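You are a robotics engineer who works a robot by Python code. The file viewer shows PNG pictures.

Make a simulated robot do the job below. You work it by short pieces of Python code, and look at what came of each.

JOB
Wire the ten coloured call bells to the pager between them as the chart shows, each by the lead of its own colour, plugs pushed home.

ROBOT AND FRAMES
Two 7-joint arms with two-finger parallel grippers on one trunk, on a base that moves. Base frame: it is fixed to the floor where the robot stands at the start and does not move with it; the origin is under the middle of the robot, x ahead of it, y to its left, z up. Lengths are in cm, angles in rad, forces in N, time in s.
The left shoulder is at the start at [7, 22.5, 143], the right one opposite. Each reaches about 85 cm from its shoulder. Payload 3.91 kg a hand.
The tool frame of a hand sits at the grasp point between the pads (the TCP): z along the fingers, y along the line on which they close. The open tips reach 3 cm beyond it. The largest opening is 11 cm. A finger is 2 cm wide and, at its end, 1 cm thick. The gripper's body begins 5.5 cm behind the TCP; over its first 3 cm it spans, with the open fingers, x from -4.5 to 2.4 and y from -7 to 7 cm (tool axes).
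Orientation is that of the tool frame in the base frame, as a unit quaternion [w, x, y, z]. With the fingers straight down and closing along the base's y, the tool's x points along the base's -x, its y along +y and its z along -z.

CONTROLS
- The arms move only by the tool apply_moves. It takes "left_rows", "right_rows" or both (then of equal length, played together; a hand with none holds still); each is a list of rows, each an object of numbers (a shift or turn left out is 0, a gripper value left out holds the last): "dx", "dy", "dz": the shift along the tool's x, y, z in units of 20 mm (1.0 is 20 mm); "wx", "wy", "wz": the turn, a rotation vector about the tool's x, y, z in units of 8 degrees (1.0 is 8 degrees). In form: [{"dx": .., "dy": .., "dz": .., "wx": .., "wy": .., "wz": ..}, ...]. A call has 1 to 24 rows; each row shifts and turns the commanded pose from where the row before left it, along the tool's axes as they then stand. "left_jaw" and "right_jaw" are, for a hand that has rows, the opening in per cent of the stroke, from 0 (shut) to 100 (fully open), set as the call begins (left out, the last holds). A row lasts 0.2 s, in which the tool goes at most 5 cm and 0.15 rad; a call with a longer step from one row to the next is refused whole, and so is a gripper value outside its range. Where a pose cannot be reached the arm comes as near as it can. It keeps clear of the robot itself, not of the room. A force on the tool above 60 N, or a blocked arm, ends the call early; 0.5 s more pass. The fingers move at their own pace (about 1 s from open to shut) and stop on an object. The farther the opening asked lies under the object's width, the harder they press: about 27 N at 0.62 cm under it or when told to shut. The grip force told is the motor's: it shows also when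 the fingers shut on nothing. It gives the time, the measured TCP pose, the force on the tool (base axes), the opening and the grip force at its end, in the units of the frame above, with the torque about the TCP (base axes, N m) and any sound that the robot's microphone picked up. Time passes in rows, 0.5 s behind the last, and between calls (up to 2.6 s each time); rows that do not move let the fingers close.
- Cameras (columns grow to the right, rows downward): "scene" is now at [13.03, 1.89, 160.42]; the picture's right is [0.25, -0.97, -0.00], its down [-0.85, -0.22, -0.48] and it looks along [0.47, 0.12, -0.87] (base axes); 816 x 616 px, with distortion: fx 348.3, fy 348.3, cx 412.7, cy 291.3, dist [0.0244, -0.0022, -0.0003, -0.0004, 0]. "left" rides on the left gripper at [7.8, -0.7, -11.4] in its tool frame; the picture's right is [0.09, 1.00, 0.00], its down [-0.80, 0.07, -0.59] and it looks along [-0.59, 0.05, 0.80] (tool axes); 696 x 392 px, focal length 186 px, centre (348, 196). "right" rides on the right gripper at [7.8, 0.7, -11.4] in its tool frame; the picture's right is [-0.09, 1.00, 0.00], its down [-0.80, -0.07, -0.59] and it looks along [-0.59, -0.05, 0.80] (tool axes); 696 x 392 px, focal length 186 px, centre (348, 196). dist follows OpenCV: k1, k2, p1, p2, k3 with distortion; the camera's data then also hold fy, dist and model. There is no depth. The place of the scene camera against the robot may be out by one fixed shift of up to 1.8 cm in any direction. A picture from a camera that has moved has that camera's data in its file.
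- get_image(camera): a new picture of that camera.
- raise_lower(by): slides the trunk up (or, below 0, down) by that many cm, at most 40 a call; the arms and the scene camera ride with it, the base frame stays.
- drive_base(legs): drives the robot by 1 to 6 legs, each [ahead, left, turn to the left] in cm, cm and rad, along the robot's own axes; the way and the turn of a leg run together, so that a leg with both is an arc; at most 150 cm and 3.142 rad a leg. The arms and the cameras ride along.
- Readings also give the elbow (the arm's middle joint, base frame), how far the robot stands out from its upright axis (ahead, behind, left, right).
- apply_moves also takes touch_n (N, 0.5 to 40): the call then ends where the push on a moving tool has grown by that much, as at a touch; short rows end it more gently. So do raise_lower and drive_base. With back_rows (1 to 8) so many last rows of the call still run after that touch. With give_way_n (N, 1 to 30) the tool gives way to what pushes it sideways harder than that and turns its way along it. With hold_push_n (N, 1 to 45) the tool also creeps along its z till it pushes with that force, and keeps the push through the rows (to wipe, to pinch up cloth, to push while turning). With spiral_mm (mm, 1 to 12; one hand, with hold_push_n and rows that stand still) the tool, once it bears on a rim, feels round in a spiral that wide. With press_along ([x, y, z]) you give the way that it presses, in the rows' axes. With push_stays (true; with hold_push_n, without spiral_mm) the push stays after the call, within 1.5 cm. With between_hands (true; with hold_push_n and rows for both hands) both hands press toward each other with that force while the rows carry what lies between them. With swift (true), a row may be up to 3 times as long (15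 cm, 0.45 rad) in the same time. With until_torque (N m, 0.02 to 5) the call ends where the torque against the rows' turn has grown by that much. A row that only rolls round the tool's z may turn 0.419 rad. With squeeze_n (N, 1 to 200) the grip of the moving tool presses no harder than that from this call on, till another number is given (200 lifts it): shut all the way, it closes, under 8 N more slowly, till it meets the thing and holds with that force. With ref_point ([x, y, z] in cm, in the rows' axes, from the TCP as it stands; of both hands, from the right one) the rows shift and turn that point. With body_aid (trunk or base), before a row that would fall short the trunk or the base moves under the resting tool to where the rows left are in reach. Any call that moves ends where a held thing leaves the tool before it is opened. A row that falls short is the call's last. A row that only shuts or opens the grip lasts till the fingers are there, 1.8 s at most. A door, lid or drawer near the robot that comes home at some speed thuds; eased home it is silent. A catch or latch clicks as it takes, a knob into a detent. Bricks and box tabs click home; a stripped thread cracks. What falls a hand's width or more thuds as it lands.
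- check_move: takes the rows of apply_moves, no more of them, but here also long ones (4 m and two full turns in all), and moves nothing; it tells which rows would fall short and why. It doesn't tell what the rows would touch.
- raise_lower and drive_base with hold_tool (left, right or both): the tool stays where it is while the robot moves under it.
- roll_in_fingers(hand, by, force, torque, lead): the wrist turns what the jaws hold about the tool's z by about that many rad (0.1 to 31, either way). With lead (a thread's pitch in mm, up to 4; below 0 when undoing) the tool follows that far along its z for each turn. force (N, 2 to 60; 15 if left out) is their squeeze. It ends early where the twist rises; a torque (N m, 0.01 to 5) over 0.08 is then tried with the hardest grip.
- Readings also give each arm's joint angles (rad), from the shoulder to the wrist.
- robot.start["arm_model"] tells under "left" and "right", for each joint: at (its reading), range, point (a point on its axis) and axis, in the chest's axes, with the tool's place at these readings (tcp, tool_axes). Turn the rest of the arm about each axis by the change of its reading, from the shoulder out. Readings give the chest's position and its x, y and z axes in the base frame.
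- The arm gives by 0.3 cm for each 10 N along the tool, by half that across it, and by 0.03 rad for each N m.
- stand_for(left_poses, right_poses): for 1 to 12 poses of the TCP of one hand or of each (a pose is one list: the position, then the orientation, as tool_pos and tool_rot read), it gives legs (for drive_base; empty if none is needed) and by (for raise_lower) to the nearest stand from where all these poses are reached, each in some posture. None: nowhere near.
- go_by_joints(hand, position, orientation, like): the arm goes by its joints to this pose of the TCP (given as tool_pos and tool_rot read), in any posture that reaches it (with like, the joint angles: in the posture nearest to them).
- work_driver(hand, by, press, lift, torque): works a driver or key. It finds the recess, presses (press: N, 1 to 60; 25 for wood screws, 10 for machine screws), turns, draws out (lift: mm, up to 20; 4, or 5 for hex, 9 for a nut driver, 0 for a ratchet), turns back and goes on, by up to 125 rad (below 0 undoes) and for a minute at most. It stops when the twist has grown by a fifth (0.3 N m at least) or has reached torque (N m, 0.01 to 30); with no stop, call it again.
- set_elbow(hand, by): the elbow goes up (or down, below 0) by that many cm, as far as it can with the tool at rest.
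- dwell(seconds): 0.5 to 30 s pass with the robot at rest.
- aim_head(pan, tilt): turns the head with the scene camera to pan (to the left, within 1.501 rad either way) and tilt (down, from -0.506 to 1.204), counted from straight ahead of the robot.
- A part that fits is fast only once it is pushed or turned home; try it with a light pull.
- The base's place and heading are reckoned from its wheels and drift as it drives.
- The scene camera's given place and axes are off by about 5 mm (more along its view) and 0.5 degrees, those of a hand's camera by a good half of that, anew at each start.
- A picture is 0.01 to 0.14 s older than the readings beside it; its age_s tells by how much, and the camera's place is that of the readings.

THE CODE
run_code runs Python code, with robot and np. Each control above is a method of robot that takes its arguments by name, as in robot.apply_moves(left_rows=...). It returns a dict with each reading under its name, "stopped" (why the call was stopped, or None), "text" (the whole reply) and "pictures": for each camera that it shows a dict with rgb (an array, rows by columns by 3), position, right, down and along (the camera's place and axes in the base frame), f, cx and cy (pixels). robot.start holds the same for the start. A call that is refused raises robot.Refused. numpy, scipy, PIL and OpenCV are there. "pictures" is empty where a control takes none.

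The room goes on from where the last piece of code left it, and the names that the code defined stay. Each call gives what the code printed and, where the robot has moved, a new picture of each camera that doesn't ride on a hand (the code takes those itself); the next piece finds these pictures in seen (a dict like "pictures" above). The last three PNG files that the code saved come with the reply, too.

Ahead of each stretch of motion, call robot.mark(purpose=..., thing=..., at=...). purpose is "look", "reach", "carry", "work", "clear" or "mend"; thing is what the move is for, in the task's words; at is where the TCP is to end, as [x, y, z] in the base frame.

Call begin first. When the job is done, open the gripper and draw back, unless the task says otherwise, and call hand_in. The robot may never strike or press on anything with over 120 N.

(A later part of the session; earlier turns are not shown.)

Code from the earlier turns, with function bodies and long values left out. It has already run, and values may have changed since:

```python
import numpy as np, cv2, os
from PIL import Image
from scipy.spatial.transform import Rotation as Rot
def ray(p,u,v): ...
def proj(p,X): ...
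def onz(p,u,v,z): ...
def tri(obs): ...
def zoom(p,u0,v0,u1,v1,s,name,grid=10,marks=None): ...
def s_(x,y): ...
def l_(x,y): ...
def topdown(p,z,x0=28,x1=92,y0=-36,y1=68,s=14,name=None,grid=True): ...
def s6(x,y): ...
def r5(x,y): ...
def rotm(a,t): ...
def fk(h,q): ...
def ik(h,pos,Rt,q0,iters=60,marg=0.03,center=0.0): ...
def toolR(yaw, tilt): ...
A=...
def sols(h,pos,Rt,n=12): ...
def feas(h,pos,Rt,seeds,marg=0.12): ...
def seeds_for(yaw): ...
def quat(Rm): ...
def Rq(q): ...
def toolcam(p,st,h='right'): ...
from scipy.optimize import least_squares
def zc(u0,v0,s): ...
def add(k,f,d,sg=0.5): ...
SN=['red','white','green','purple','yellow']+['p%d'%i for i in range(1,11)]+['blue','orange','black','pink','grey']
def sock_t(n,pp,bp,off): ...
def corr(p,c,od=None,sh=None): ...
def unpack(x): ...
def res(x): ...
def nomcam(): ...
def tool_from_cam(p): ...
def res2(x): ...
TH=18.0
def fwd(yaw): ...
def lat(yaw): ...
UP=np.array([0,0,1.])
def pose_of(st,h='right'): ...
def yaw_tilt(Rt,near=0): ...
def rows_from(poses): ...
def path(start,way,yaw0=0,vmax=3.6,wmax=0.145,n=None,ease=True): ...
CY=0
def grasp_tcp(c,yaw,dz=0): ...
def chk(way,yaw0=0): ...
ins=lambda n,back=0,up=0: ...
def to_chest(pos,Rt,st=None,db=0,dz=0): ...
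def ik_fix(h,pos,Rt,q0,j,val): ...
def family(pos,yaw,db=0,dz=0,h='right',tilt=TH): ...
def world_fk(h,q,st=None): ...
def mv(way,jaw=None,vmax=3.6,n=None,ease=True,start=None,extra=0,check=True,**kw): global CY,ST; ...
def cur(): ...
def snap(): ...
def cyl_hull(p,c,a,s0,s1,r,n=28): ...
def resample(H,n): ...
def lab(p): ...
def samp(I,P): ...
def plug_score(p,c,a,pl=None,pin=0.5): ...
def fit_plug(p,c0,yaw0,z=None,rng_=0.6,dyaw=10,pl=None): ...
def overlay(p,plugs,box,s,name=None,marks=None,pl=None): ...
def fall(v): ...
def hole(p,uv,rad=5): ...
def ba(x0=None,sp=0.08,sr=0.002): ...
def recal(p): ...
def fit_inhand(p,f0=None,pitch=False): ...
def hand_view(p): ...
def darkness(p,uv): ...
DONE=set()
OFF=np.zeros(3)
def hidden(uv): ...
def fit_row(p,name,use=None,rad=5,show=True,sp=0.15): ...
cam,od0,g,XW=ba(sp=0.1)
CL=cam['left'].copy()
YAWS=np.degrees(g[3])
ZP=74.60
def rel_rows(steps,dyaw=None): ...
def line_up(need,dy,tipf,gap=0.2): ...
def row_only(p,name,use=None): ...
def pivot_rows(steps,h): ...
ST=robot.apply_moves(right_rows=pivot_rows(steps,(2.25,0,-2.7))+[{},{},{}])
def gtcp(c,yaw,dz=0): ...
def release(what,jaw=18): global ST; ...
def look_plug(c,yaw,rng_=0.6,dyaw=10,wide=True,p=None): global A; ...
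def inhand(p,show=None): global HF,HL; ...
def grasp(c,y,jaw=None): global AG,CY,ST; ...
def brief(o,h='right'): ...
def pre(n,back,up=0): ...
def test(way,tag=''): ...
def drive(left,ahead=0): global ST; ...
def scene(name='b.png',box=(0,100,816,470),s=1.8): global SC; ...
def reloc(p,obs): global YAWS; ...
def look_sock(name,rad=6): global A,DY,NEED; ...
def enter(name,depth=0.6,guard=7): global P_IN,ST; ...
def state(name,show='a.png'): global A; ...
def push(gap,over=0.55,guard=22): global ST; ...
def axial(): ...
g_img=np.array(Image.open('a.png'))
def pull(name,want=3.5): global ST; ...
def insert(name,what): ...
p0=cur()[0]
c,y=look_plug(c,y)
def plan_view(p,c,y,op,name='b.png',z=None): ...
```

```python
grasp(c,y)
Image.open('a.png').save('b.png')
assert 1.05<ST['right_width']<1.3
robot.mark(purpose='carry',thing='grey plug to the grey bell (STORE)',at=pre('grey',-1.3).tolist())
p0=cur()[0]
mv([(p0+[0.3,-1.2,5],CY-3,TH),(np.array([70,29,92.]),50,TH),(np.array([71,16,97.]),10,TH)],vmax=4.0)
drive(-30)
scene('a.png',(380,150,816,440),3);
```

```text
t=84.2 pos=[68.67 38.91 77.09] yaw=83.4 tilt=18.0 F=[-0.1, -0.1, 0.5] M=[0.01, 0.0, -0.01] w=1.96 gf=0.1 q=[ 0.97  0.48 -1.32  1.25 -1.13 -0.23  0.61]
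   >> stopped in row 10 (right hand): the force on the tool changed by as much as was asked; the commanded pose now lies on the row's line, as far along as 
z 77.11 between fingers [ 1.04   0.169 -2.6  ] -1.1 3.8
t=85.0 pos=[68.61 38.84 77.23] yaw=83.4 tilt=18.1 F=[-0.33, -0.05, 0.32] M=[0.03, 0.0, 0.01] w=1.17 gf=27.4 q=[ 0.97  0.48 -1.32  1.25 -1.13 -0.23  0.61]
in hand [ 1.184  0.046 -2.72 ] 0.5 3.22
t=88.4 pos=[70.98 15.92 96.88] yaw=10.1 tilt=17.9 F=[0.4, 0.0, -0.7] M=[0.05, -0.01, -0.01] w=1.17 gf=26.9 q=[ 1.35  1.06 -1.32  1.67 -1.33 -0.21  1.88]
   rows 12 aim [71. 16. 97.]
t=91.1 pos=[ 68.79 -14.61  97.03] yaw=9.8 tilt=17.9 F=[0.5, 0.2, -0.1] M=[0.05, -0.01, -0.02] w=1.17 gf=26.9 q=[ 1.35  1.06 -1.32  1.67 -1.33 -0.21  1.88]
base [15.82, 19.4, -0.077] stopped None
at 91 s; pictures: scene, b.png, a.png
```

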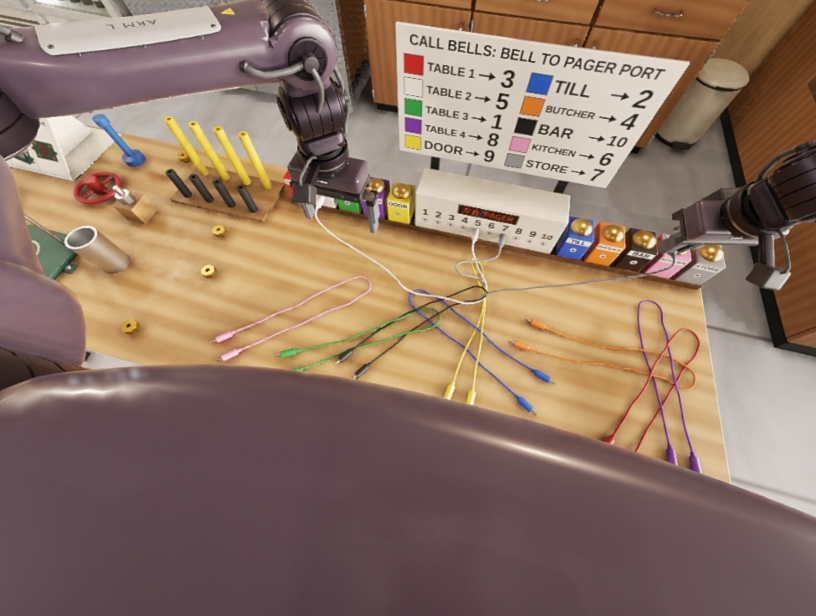

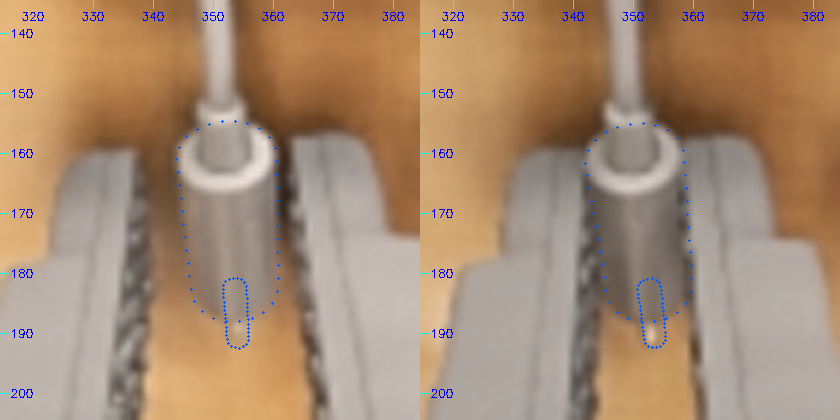

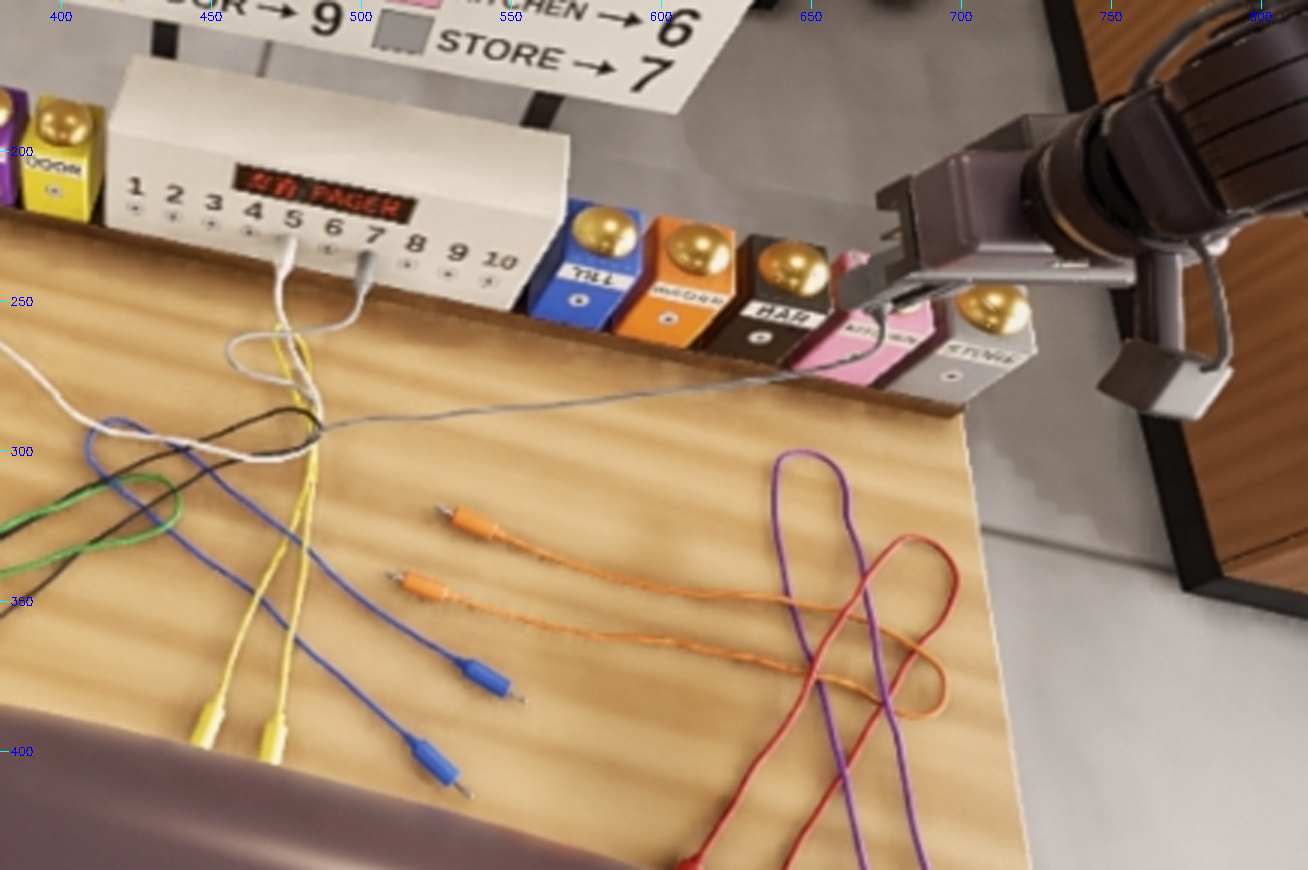

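```python
Lc=corr(robot.get_image(camera='left')['pictures']['left'],CL); A=snap()
zoom(SC,400,225,520,335,10,'a.png',grid=10)
zoom(Lc,60,20,330,200,5,'b.png',grid=20)
zoom(A,400,0,696,200,4.5,'c.png',grid=20);
```

```text
at 92 s; pictures: a.png, b.png, c.png
```

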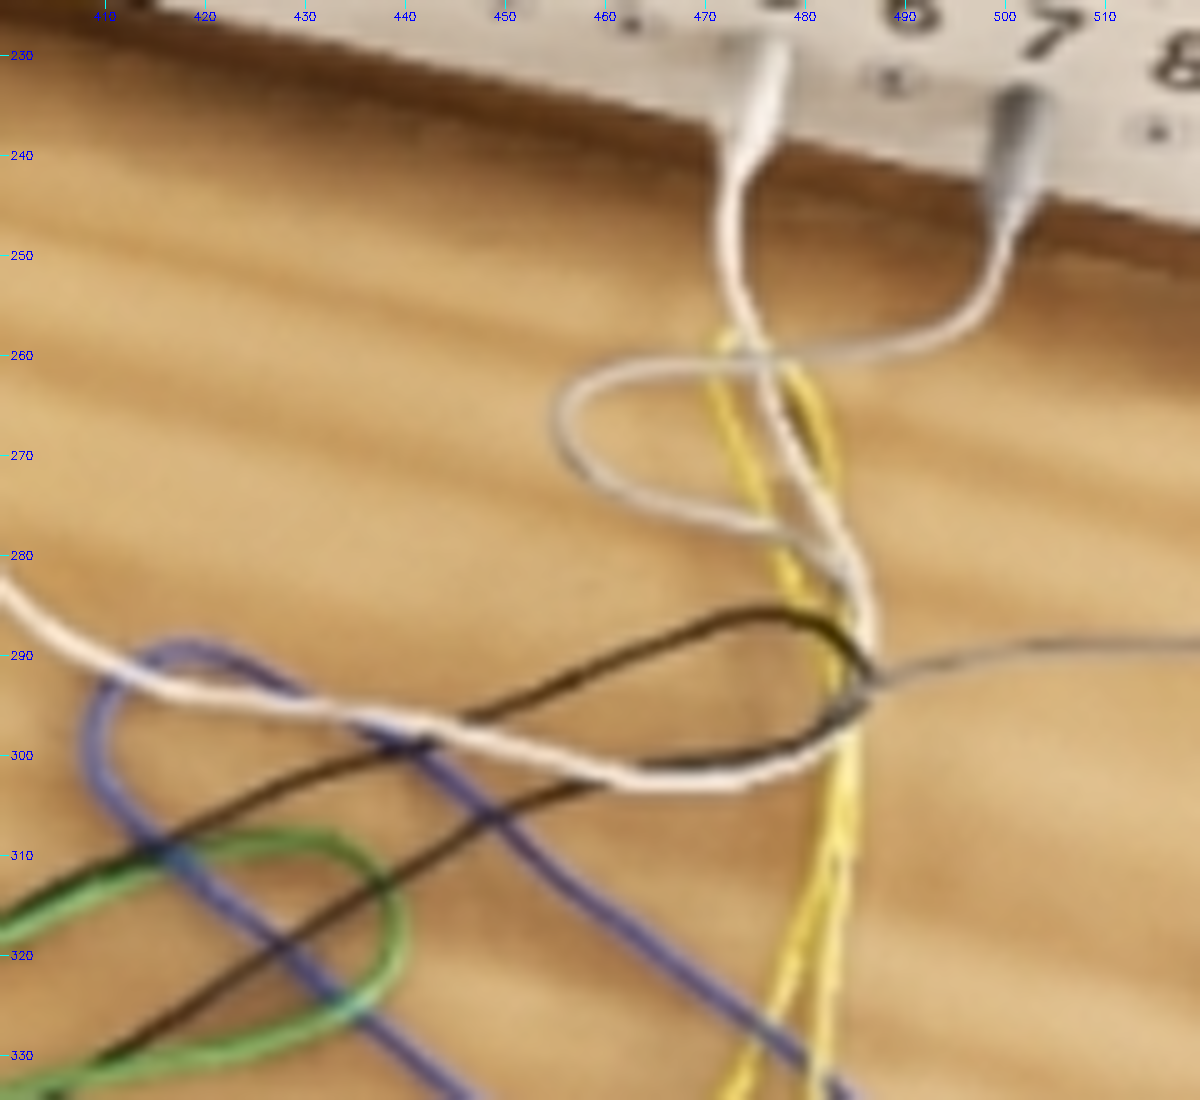

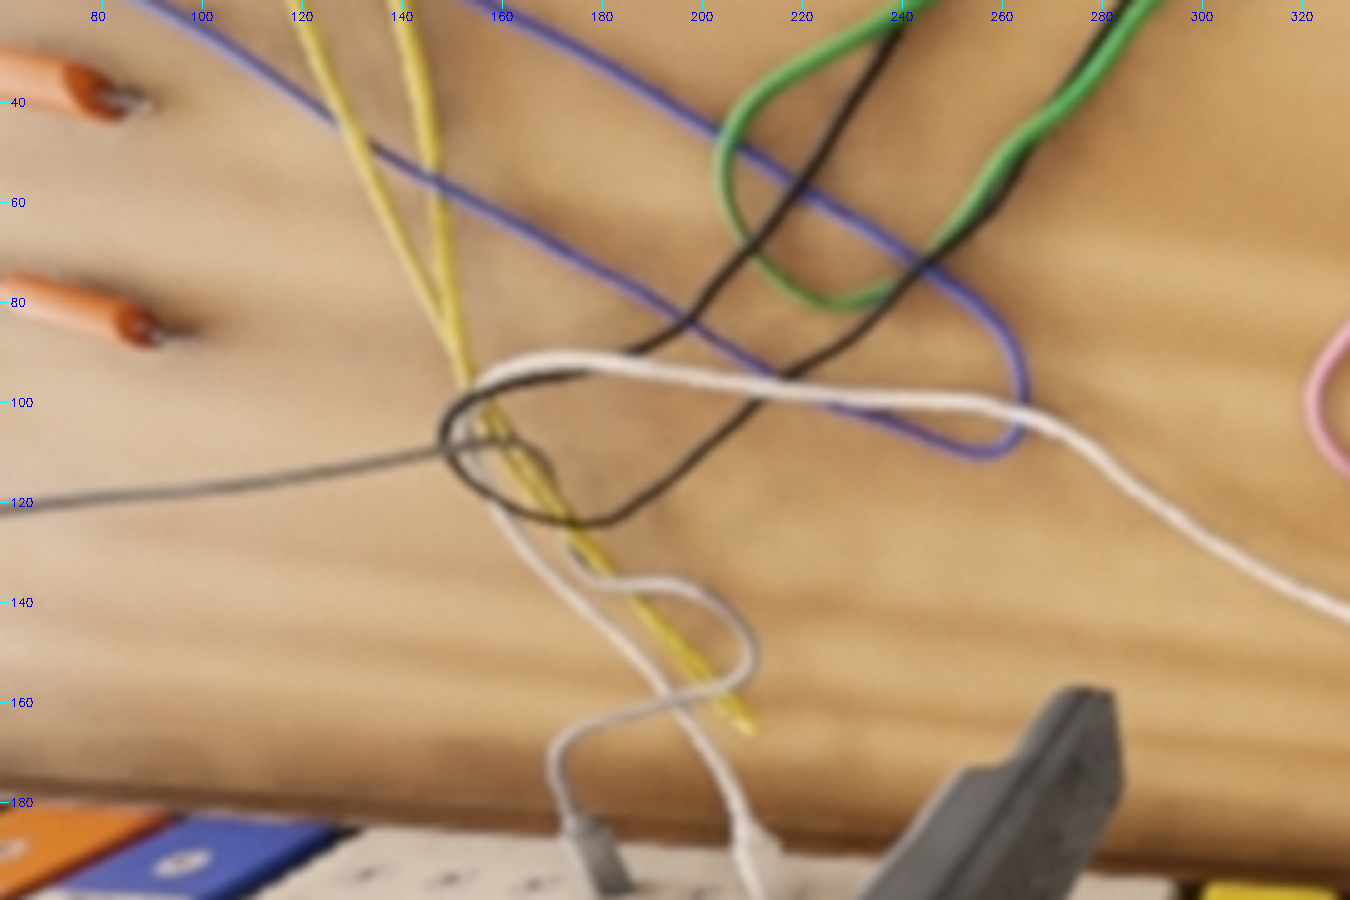

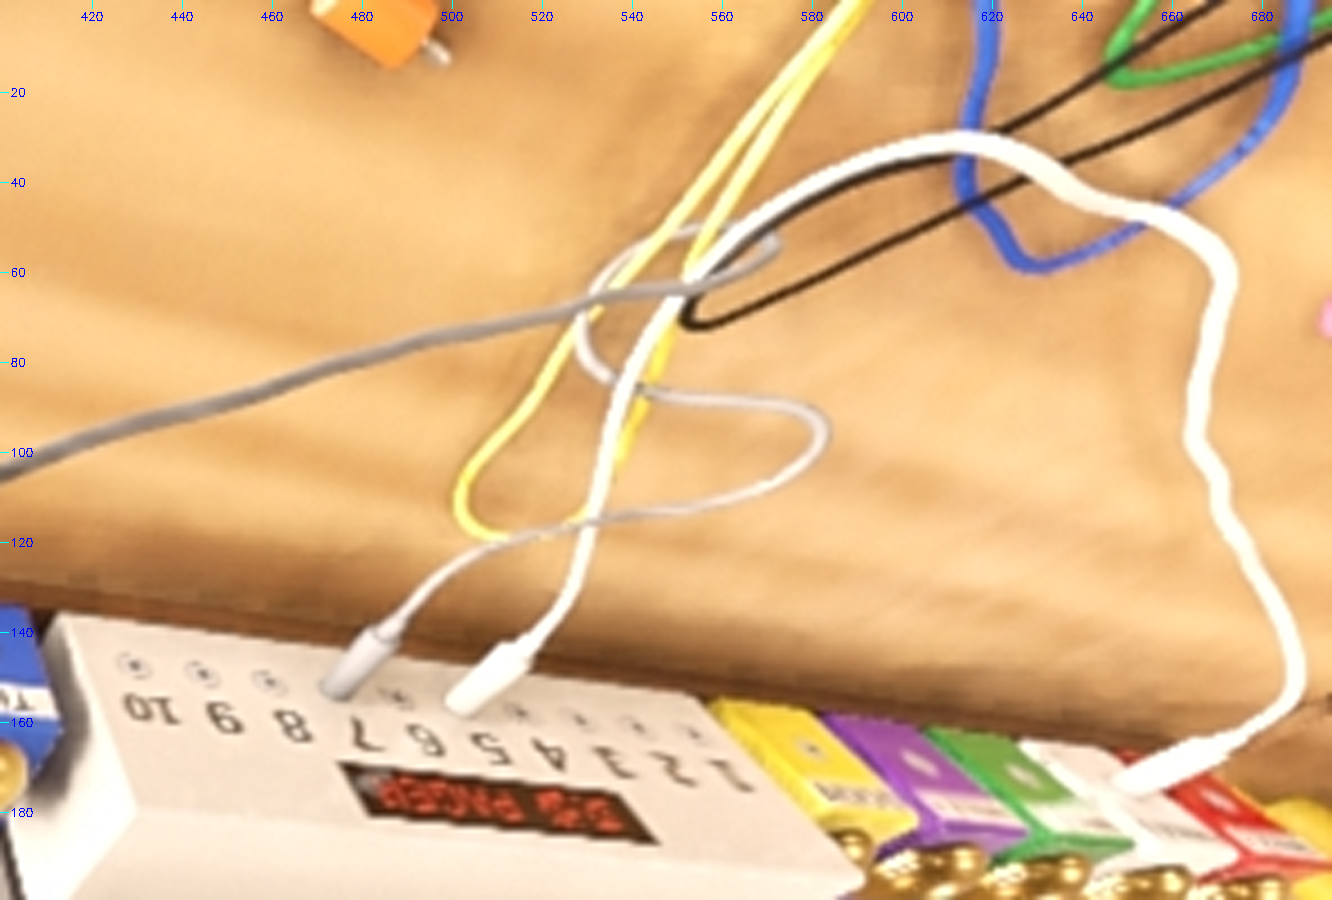

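```python
z_=zc(380,150,3)
reloc(SC,{n:z_(*v) for n,v in dict(yellow=(53,190),p1=(135,209),p2=(173,216),p3=(211,224),p4=(249,232),p6=(328,249),p8=(407,265),p9=(448,274),p10=(488,282),blue=(578,300),orange=(668,319),black=(760,337),grey=(951,376)).items()})
mv([(pre('grey',3.2,4.5)+lat(YAWS)*3,YAWS+3,TH),(pre('grey',1.6,0.6),YAWS,TH),(pre('grey',1.3),YAWS,TH)],touch_n=3,extra=2)
scene('b.png',(300,200,760,400),3)
if not ST['stopped']: look_sock('grey')
```

```text
map shift [ 0.008 -0.299 -0.001] res 0.45
t=101.2 pos=[ 71.78 -29.71  81.37] yaw=-4.1 tilt=17.9 F=[0.05, 0.34, -0.61] M=[0.02, 0.02, 0.0] w=1.17 gf=27.2 q=[ 1.12  0.97 -1.44  1.06 -0.92 -0.11  1.58]
   rows 8 aim [ 71.58 -29.92  81.52]
in hand [ 1.227 -0.023 -2.72 ] -1.1 3.84
holes {'orange': 0.0, 'black': 0.0, 'pink': 0.0, 'grey': 0.0}
hole in hand frame [ 5.135 -0.227 -2.432] shift from map [ 0.076 -0.023  0.024 -0.001  0.   ] row yaw -0.14
need [ 1.258 -0.227  0.288] yaw -0.14
at 101 s; pictures: scene, b.png, a.png
```

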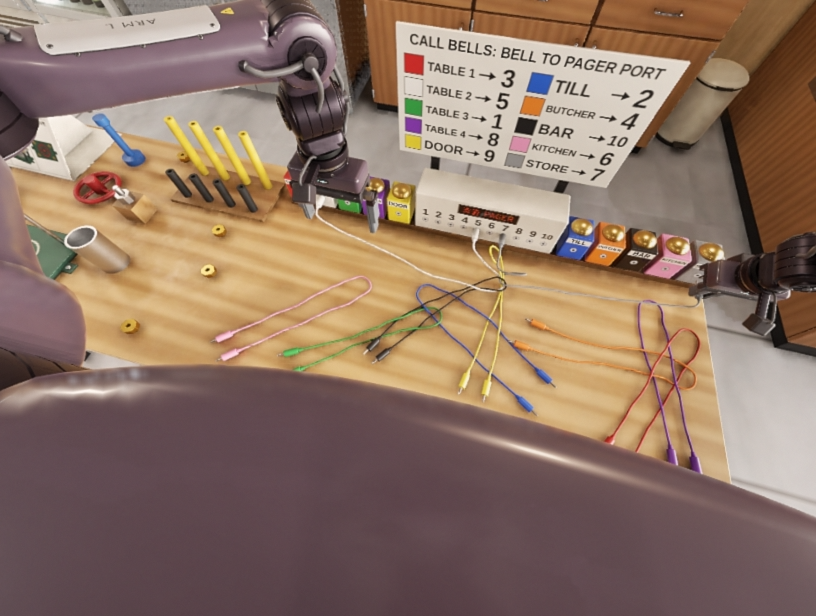

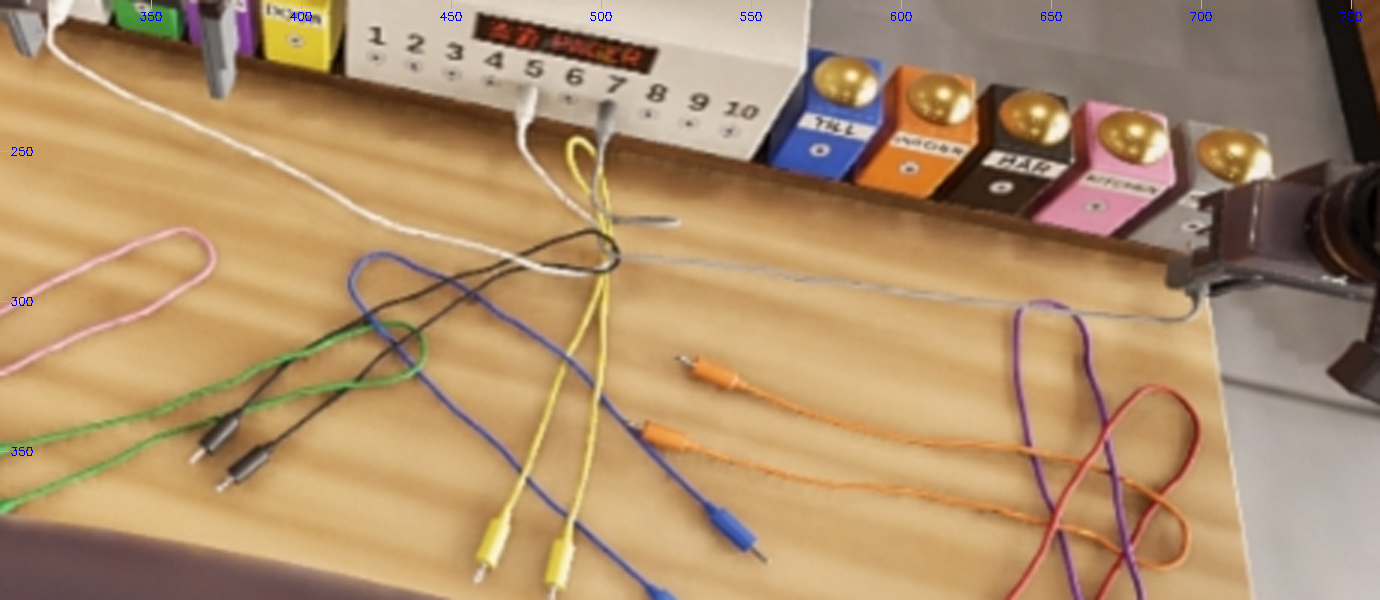

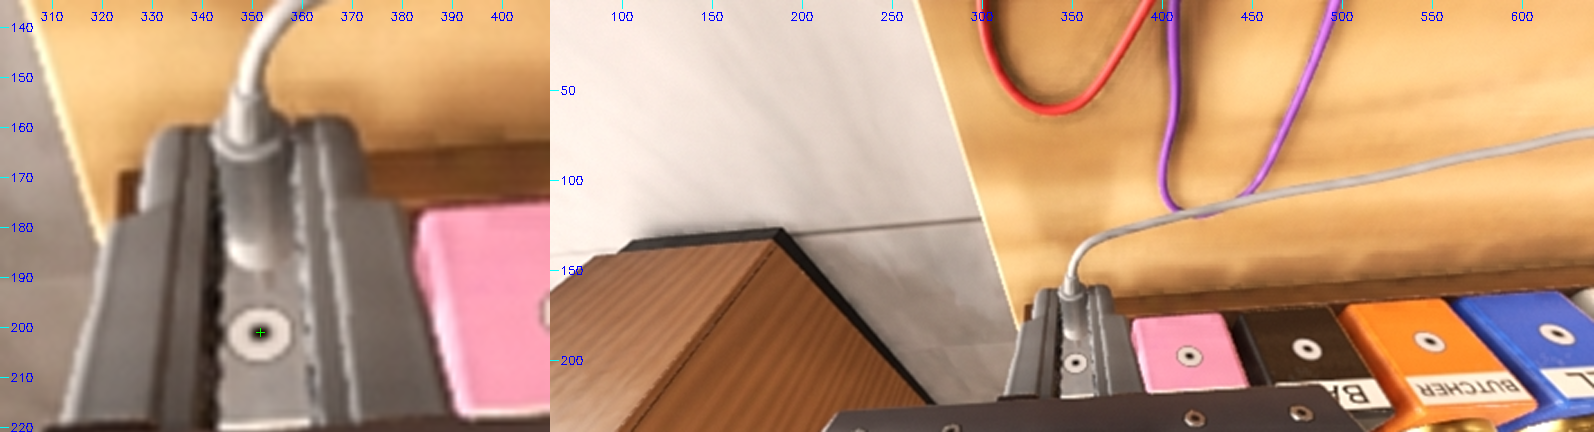

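```python
insert('grey','grey plug in the grey bell')
scene('b.png',(380,215,580,415),5)
Lc=corr(robot.get_image(camera='left')['pictures']['left'],CL); zoom(Lc,40,0,340,200,4,'c.png',grid=20);
```

```text
t=103.7 pos=[ 73.55 -30.13  81.54] yaw=-4.0 tilt=17.5 F=[-2.64, 2.02, -0.93] M=[0.04, 0.12, -0.01] w=1.17 gf=26.8 q=[ 1.15  0.9  -1.44  0.92 -0.95 -0.08  1.54]
holes {'orange': 0.0, 'black': 0.0, 'pink': 0.0} shift [ 0.079 -0.037 -0.006 -0.001  0.001]
socket [ 3.295  0.018 -2.704] plug [ 1.216 -0.026 -2.72 ] gap 0.75
t=105.5 pos=[ 74.29 -30.38  81.67] yaw=-4.1 tilt=17.2 F=[-12.9, 5.03, 0.39] M=[0.15, 0.28, 0.09] w=1.17 gf=26.8 q=[ 1.17  0.85 -1.44  0.84 -0.96 -0.06  1.51]
   >> heard: snap
holes {'orange': 0.0, 'black': 0.0, 'pink': 0.0} shift [ 0.056 -0.187  0.016  0.     0.001]
socket [ 2.572  0.025 -2.724] plug [ 1.2   -0.027 -2.72 ] gap 0.02
t=106.6 pos=[ 74.26 -30.37  81.62] yaw=-4.1 tilt=18.0 F=[1.52, 2.35, -2.81] M=[0.08, 0.05, 0.08] w=1.17 gf=27.0 q=[ 1.16  0.88 -1.44  0.9  -0.94 -0.08  1.53]
pull 1.3 N
holes {'orange': 0.0, 'black': 0.0, 'pink': 0.0} shift [ 0.057 -0.197  0.021  0.     0.002]
socket [ 2.587  0.031 -2.73 ] plug [ 1.201 -0.028 -2.72 ] gap 0.03
t=107.3 pos=[ 74.25 -30.37  81.62] yaw=-4.2 tilt=18.1 F=[2.85, 2.13, -3.37] M=[0.07, 0.04, 0.03] w=1.17 gf=26.5 q=[ 1.15  0.88 -1.43  0.9  -0.94 -0.08  1.53]
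pull 2.7 N
holes {'orange': 0.0, 'black': 0.0, 'pink': 0.0} shift [ 0.088 -0.108  0.034  0.     0.002]
socket [ 2.566  0.023 -2.712] plug [ 1.161 -0.029 -2.72 ] gap 0.06
HOME grey
at 107 s; pictures: scene, a.png, b.png, c.png
```

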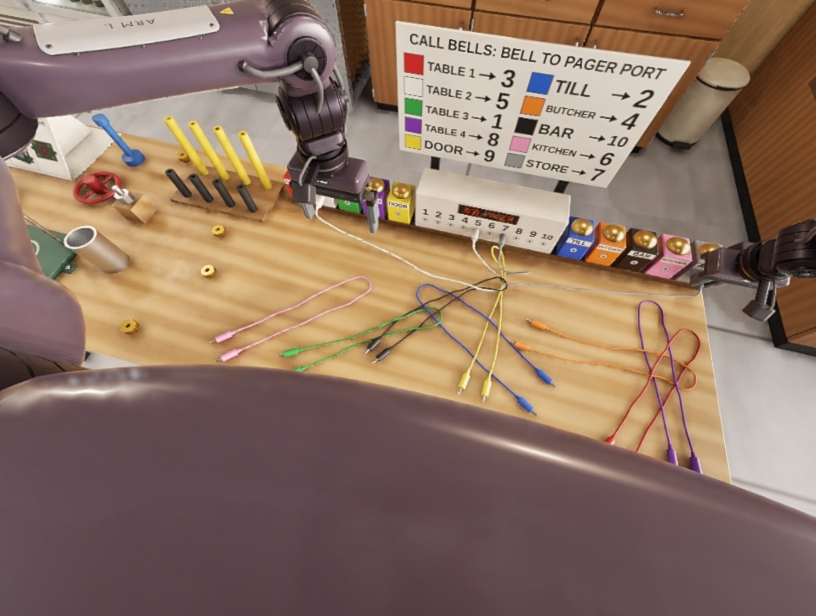

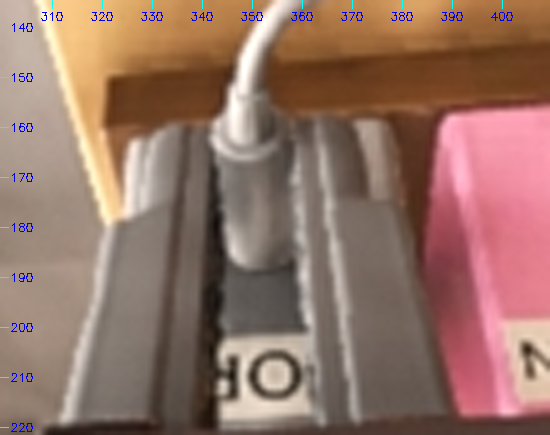

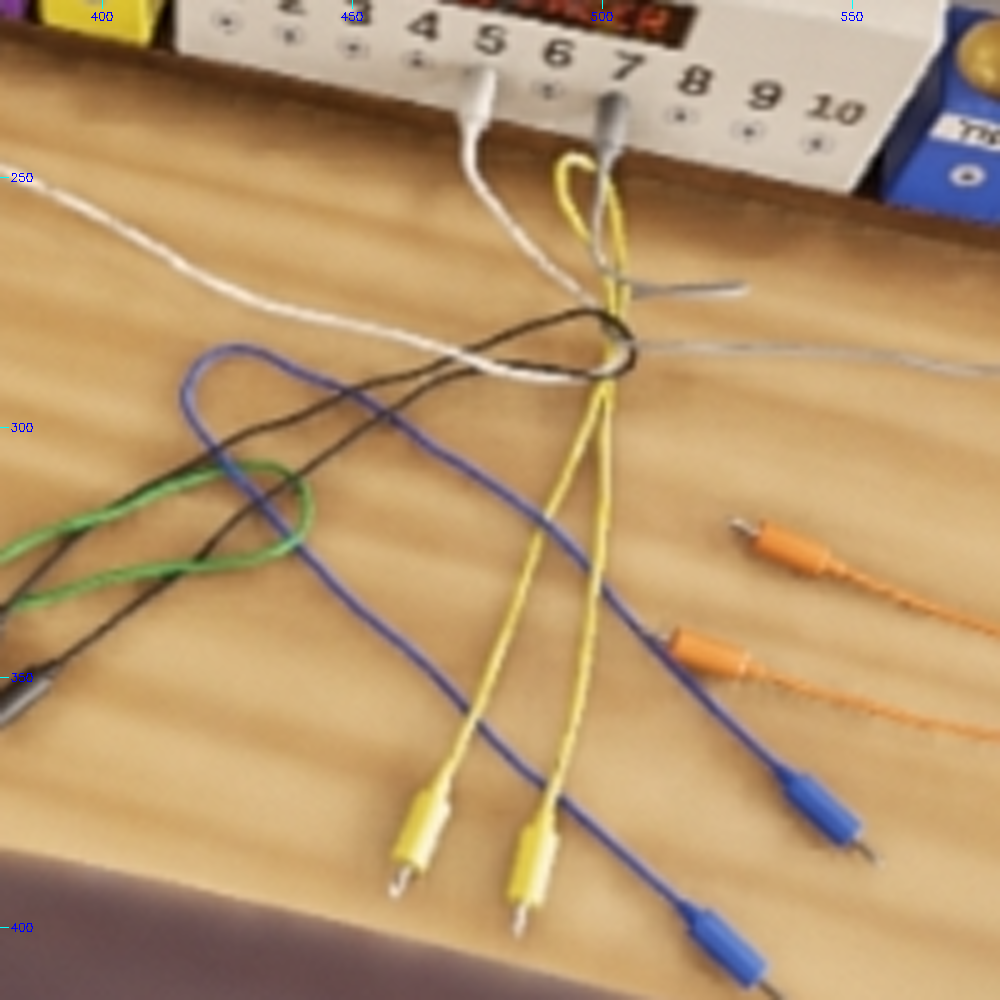

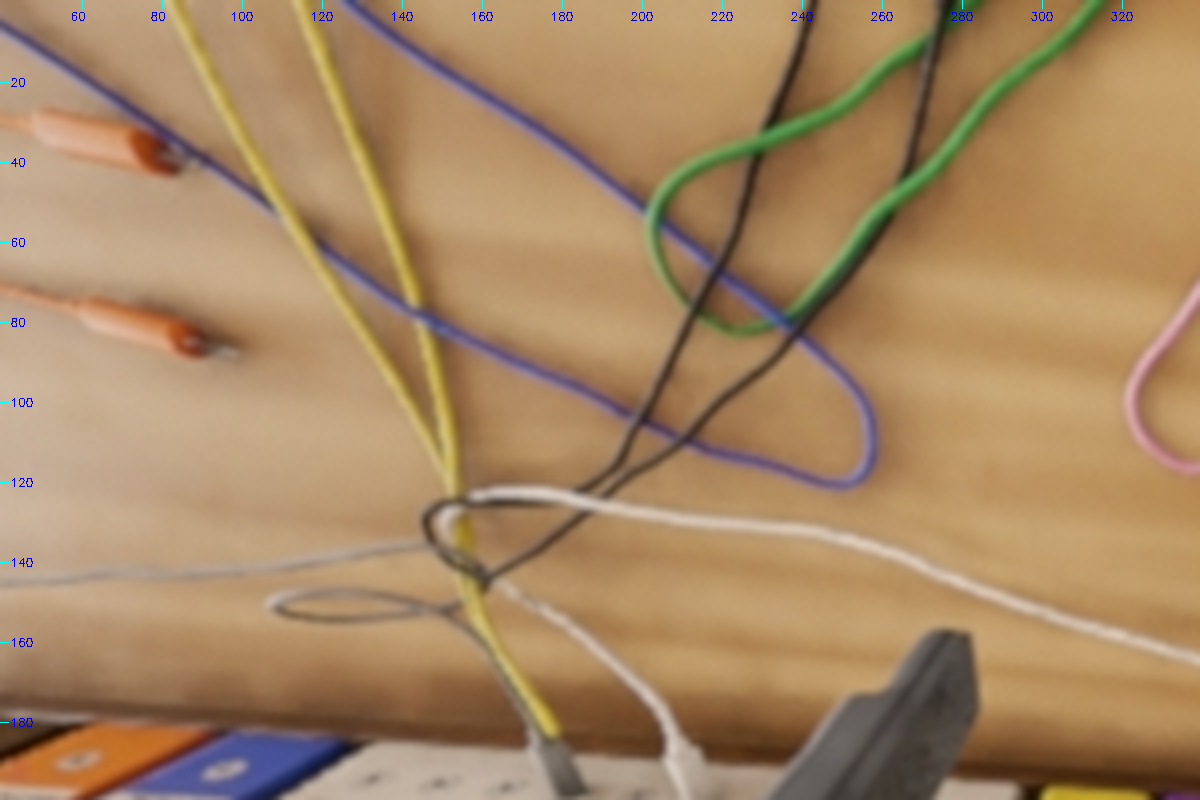

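```python
def from_scene(uv_rear,uv_tip,p=None,near=150):
    p=p or SC; a=onz(p,*uv_rear,ZP); b=onz(p,*uv_tip,ZP); y=np.degrees(np.arctan2(b[1]-a[1],b[0]-a[0])); y+=360*np.round((near-y)/360)
    c=(a+b)/2-0.65*fwd(y); c,y,s=fit_plug(p,c,y,rng_=0.4,dyaw=5); print('scene plug',c,round(y,1),round(s,2)); return c,y
z_=zc(380,215,5)
O1=from_scene(z_(825,562),z_(730,521)); O2=from_scene(z_(745,665),z_(645,636))
release('grey plug in the grey bell')
c,y=O1
robot.mark(purpose='reach',thing='orange lead, first plug',at=gtcp(c,y).tolist())
p0=cur()[0]
mv([(p0+UP*4-fwd(YAWS)*1.3,YAWS,TH),(np.array([66,-15,88.]),35,TH),(gtcp(c,y,4.5),y,TH)],jaw=22)
c,y=look_plug(c,y); plan_view(A,c,y,2.4)
```

```text
scene plug [61.284  0.724 74.6  ] 71.5 3.85
scene plug [55.965  4.115 74.6  ] 77.1 4.41
t=108.7 pos=[ 74.06 -30.34  81.65] yaw=-4.2 tilt=18.0 F=[0.83, 0.38, -1.34] M=[0.02, 0.02, 0.03] w=1.96 gf=0.0 q=[ 1.15  0.88 -1.43  0.9  -0.94 -0.08  1.53]
t=112.0 pos=[60.93 -0.31 81.77] yaw=71.2 tilt=18.1 F=[0.1, 0.1, 0.2] M=[0.01, -0.01, 0.01] w=2.45 gf=0.1 q=[ 1.12  0.89 -1.53  1.7  -1.01 -0.15  0.95]
   rows 12 aim [60.94 -0.32 81.7 ]
plug [61.079  0.86  74.6  ] 73.9 score 4.04
at 112 s; pictures: scene, a.png, b.png
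```

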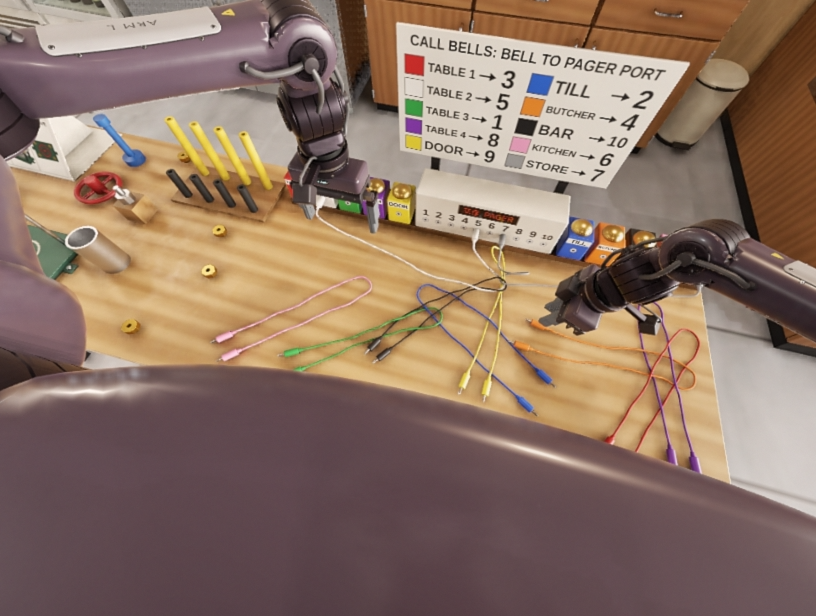

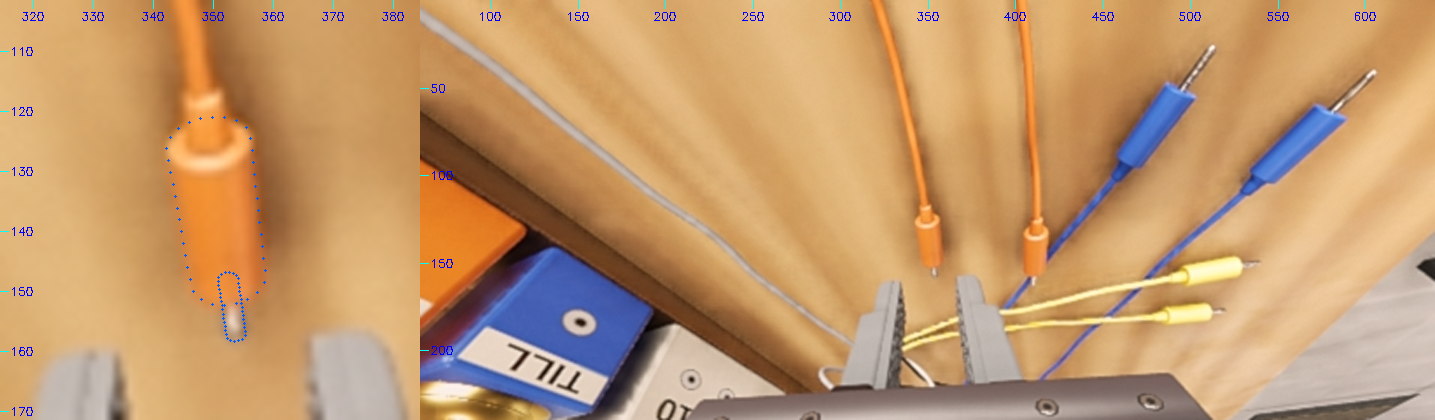

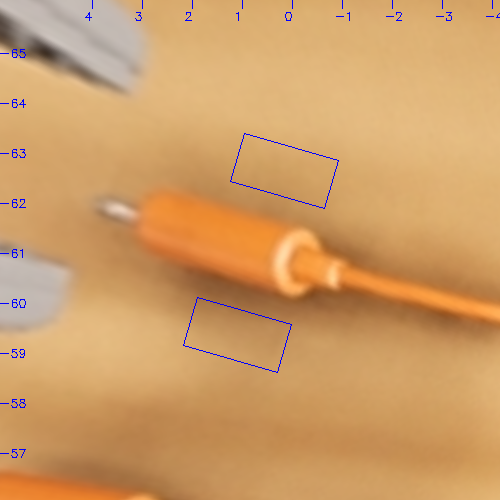

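```python
def grab(c,y,**k):
    grasp(c,y,**k); assert 1.08<ST['right_width']<1.28, 'odd width'
grab(c,y)
robot.mark(purpose='carry',thing='orange plug to pager port 4',at=pre('p4',-1.3).tolist())
p0=cur()[0]
mv([(p0+[0.5,1.5,4.5],CY-4,TH),(np.array([67,13,86.]),35,TH),(pre('p4',3.0,3.0),YAWS+2,TH),(pre('p4',1.3),YAWS,TH)],extra=0)
look_sock('p4')
```

```text
t=115.3 pos=[61.04 -0.32 77.08] yaw=74.0 tilt=18.0 F=[-0.8, -0.3, 0.2] M=[0.0, -0.01, 0.0] w=2.45 gf=0.0 q=[ 1.05  0.84 -1.57  1.58 -0.93 -0.14  0.83]
   >> stopped in row 10 (right hand): the force on the tool changed by as much as was asked; the commanded pose now lies on the row's line, as far along as 
z 77.09 between fingers [ 1.105  0.044 -2.6  ] -0.2 4.49
t=116.1 pos=[61.03 -0.34 77.12] yaw=74.0 tilt=18.0 F=[-0.2, 0.18, 0.1] M=[0.0, 0.03, 0.0] w=1.18 gf=27.4 q=[ 1.05  0.84 -1.57  1.58 -0.93 -0.14  0.83]
in hand [ 1.225 -0.018 -2.72 ] -1.2 5.22
t=119.6 pos=[75.13 19.78 81.65] yaw=-4.0 tilt=18.4 F=[-0.1, 0.2, -0.5] M=[0.02, 0.01, 0.04] w=1.18 gf=26.3 q=[ 1.13 -0.02 -1.4   0.86 -1.11 -0.66  2.22]
   rows 13 aim [75.21 19.61 81.52]
in hand [ 1.226 -0.031 -2.72 ] -0.5 4.62
holes {'purple': 0.1, 'yellow': 0.0, 'p1': 0.1, 'p2': 0.0, 'p4': 0.0, 'p6': 0.0, 'p8': 0.1, 'p9': 0.0, 'p10': 0.0, 'blue': 0.1}
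hole in hand frame [ 5.314 -0.27  -2.736] shift from map [-0.006 -0.049  0.089  0.001 -0.001] row yaw -0.32
need [ 1.438 -0.27  -0.016] yaw -0.32
at 120 s; pictures: scene, a.png
```

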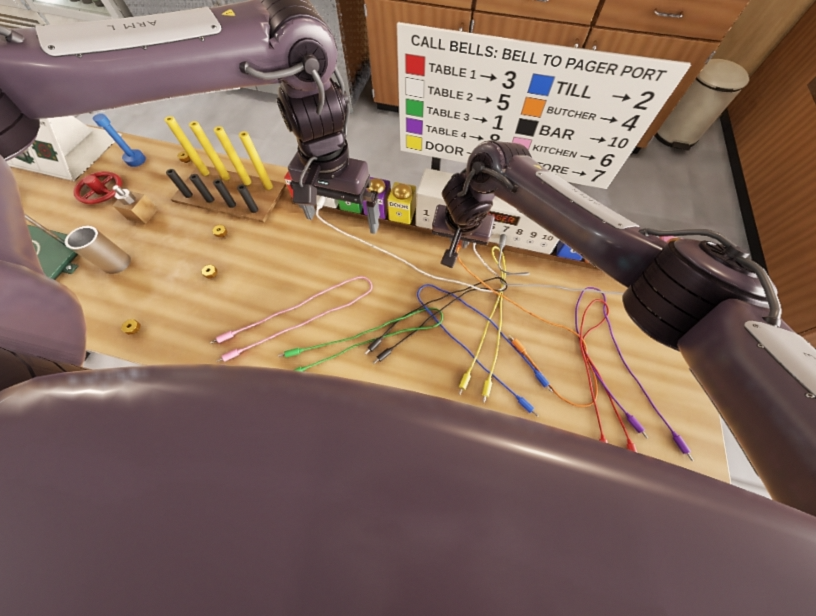

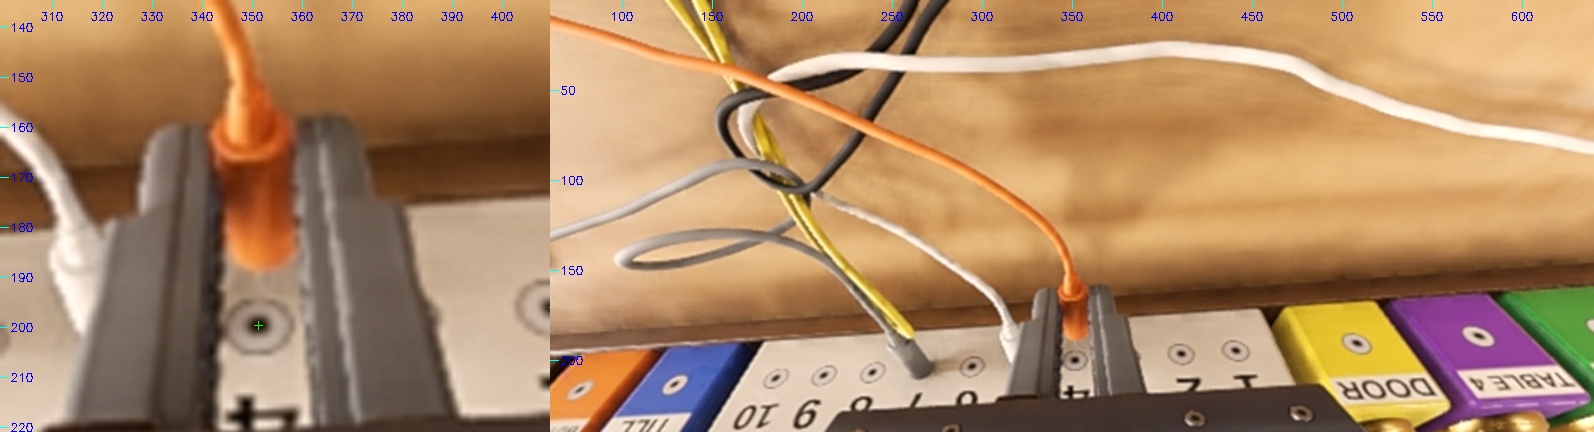

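```python
def pull(name,want=4.5):
    global ST
    robot.mark(purpose='work',thing='light pull on the plug',at=cur()[0].tolist())
    d=(want-axial())/20.5
    st=[(-d*0.55,0,0),(-d*0.9,0,0),(-d,0,0)] if d>0.35 else [(-d*0.7,0,0)]
    ST=robot.apply_moves(right_rows=rel_rows(st)+[{},{}]); brief(ST); print('pull %.1f N'%axial())
    return state(name)
import builtins
def row_only(p,name,use=None):
    Hh=hand_view(p); t,Rt=p['tool']; t=(t+cur()[0])/2; Rl=toolR(0,TH)@Rt.T
    X0={n:Rl@(XW[n]+OFF-t) for n in SN}; ob={}
    for n in (use or SN):
        uv=proj(Hh,X0[n])
        if n in DONE or n==name or hidden(uv) or abs(uv[0]-350)>300: continue
        h=hole(Hh,uv,4)
        if darkness(Hh,h)>25: ob[n]=h
    if len(ob)<2:
        print('   few holes',list(ob))
        if not ob: return X0[name]
    ns=list(ob); A_=np.array([X0[n]-X0[name] for n in ns]); B=np.array([ob[n] for n in ns])
    f=lambda v:X0[name]+v[:3]+Rot.from_rotvec([v[3],0,v[4]]).apply(A_)
    s=least_squares(lambda v:np.r_[np.ravel((proj(Hh,f(v))-B)/0.3),v[:2]/0.3,v[2]/0.12,v[3]/0.004,v[4]/0.006],np.zeros(5),loss='soft_l1',f_scale=1.5)
    e=np.abs(np.atleast_2d(proj(Hh,f(s.x)))-B).max(1)
    if e.max()>0.6: print('   holes',dict(zip(ns,e.round(1))))
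    return X0[name]+s.x[:3]
insert('p4','orange plug in pager port 4')
scene('b.png',(480,270,720,470),5);
```

```text
t=121.9 pos=[76.93 19.37 81.56] yaw=-4.2 tilt=18.1 F=[-3.14, 0.7, 0.96] M=[0.03, 0.07, 0.06] w=1.18 gf=26.9 q=[ 1.15 -0.08 -1.39  0.72 -1.08 -0.62  2.14]
socket [ 3.334  0.012 -2.71 ] plug [ 1.237 -0.035 -2.72 ] gap 0.76
t=123.6 pos=[77.82 19.33 81.56] yaw=-4.0 tilt=17.5 F=[-13.26, 0.36, 1.76] M=[-0.02, 0.19, -0.01] w=1.18 gf=26.7 q=[ 1.16 -0.12 -1.39  0.62 -1.06 -0.59  2.08]
   >> heard: snap
socket [ 2.574  0.008 -2.72 ] plug [ 1.222 -0.034 -2.72 ] gap 0.00
t=124.7 pos=[77.78 19.33 81.52] yaw=-4.2 tilt=18.2 F=[5.54, 2.51, -2.88] M=[0.05, -0.01, 0.07] w=1.18 gf=27.2 q=[ 1.15 -0.08 -1.39  0.7  -1.06 -0.61  2.12]
pull 5.3 N
socket [ 2.578  0.007 -2.712] plug [ 1.236 -0.029 -2.72 ] gap 0.00
HOME p4
at 125 s; pictures: scene, a.png, b.png
```

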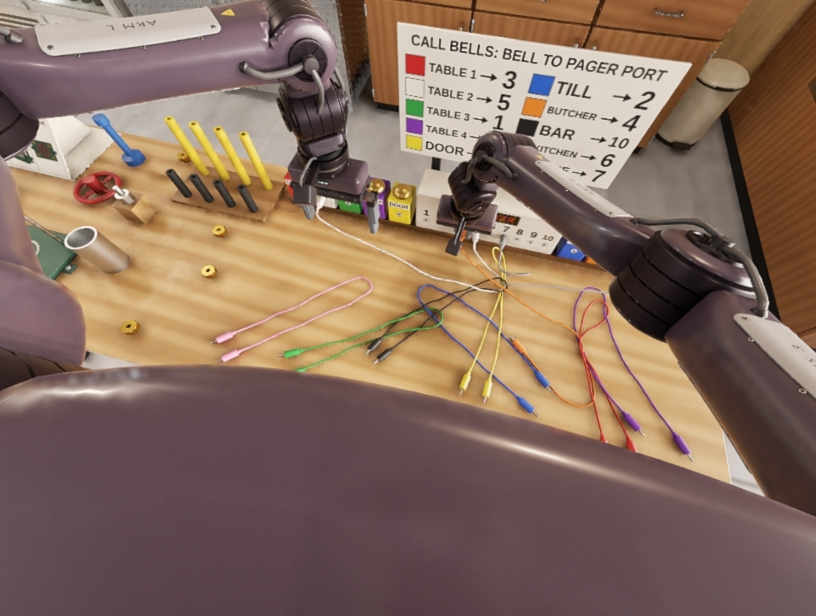

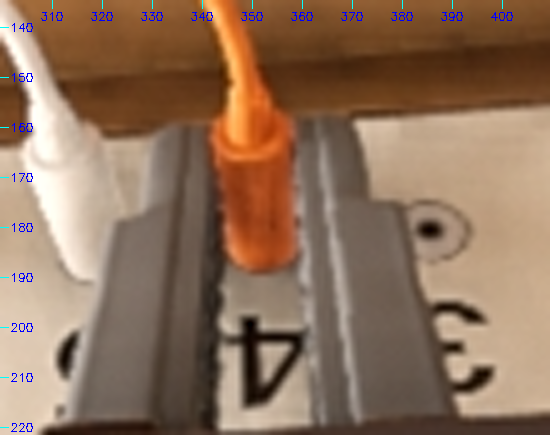

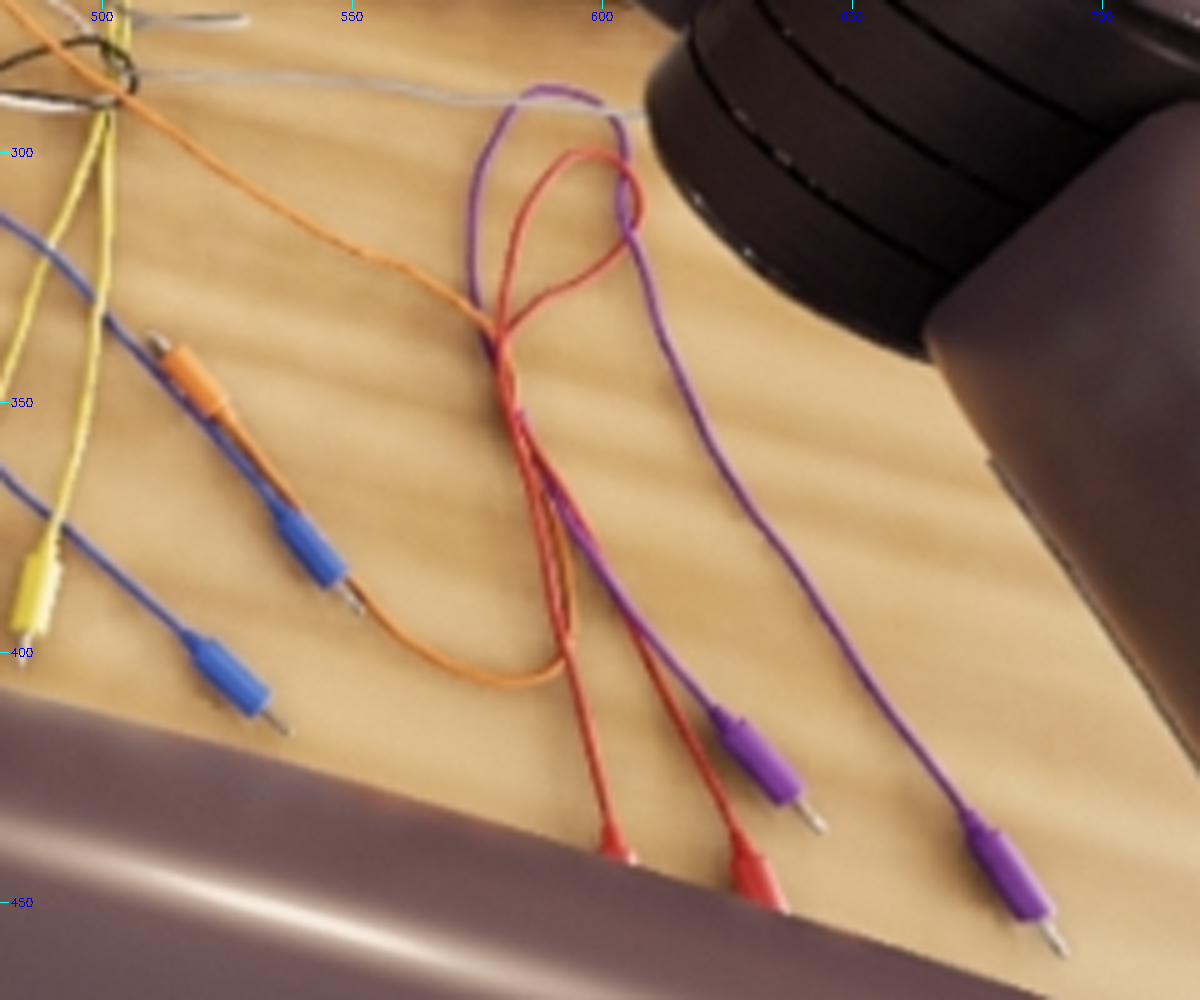

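```python
Lc=corr(robot.get_image(camera='left')['pictures']['left'],CL); zoom(Lc,0,0,200,110,6,'a.png',grid=20)
topdown(SC,ZP-0.3,40,74,-26,22,s=24,name='b.png');
```

```text
at 125 s; pictures: a.png, b.png
```

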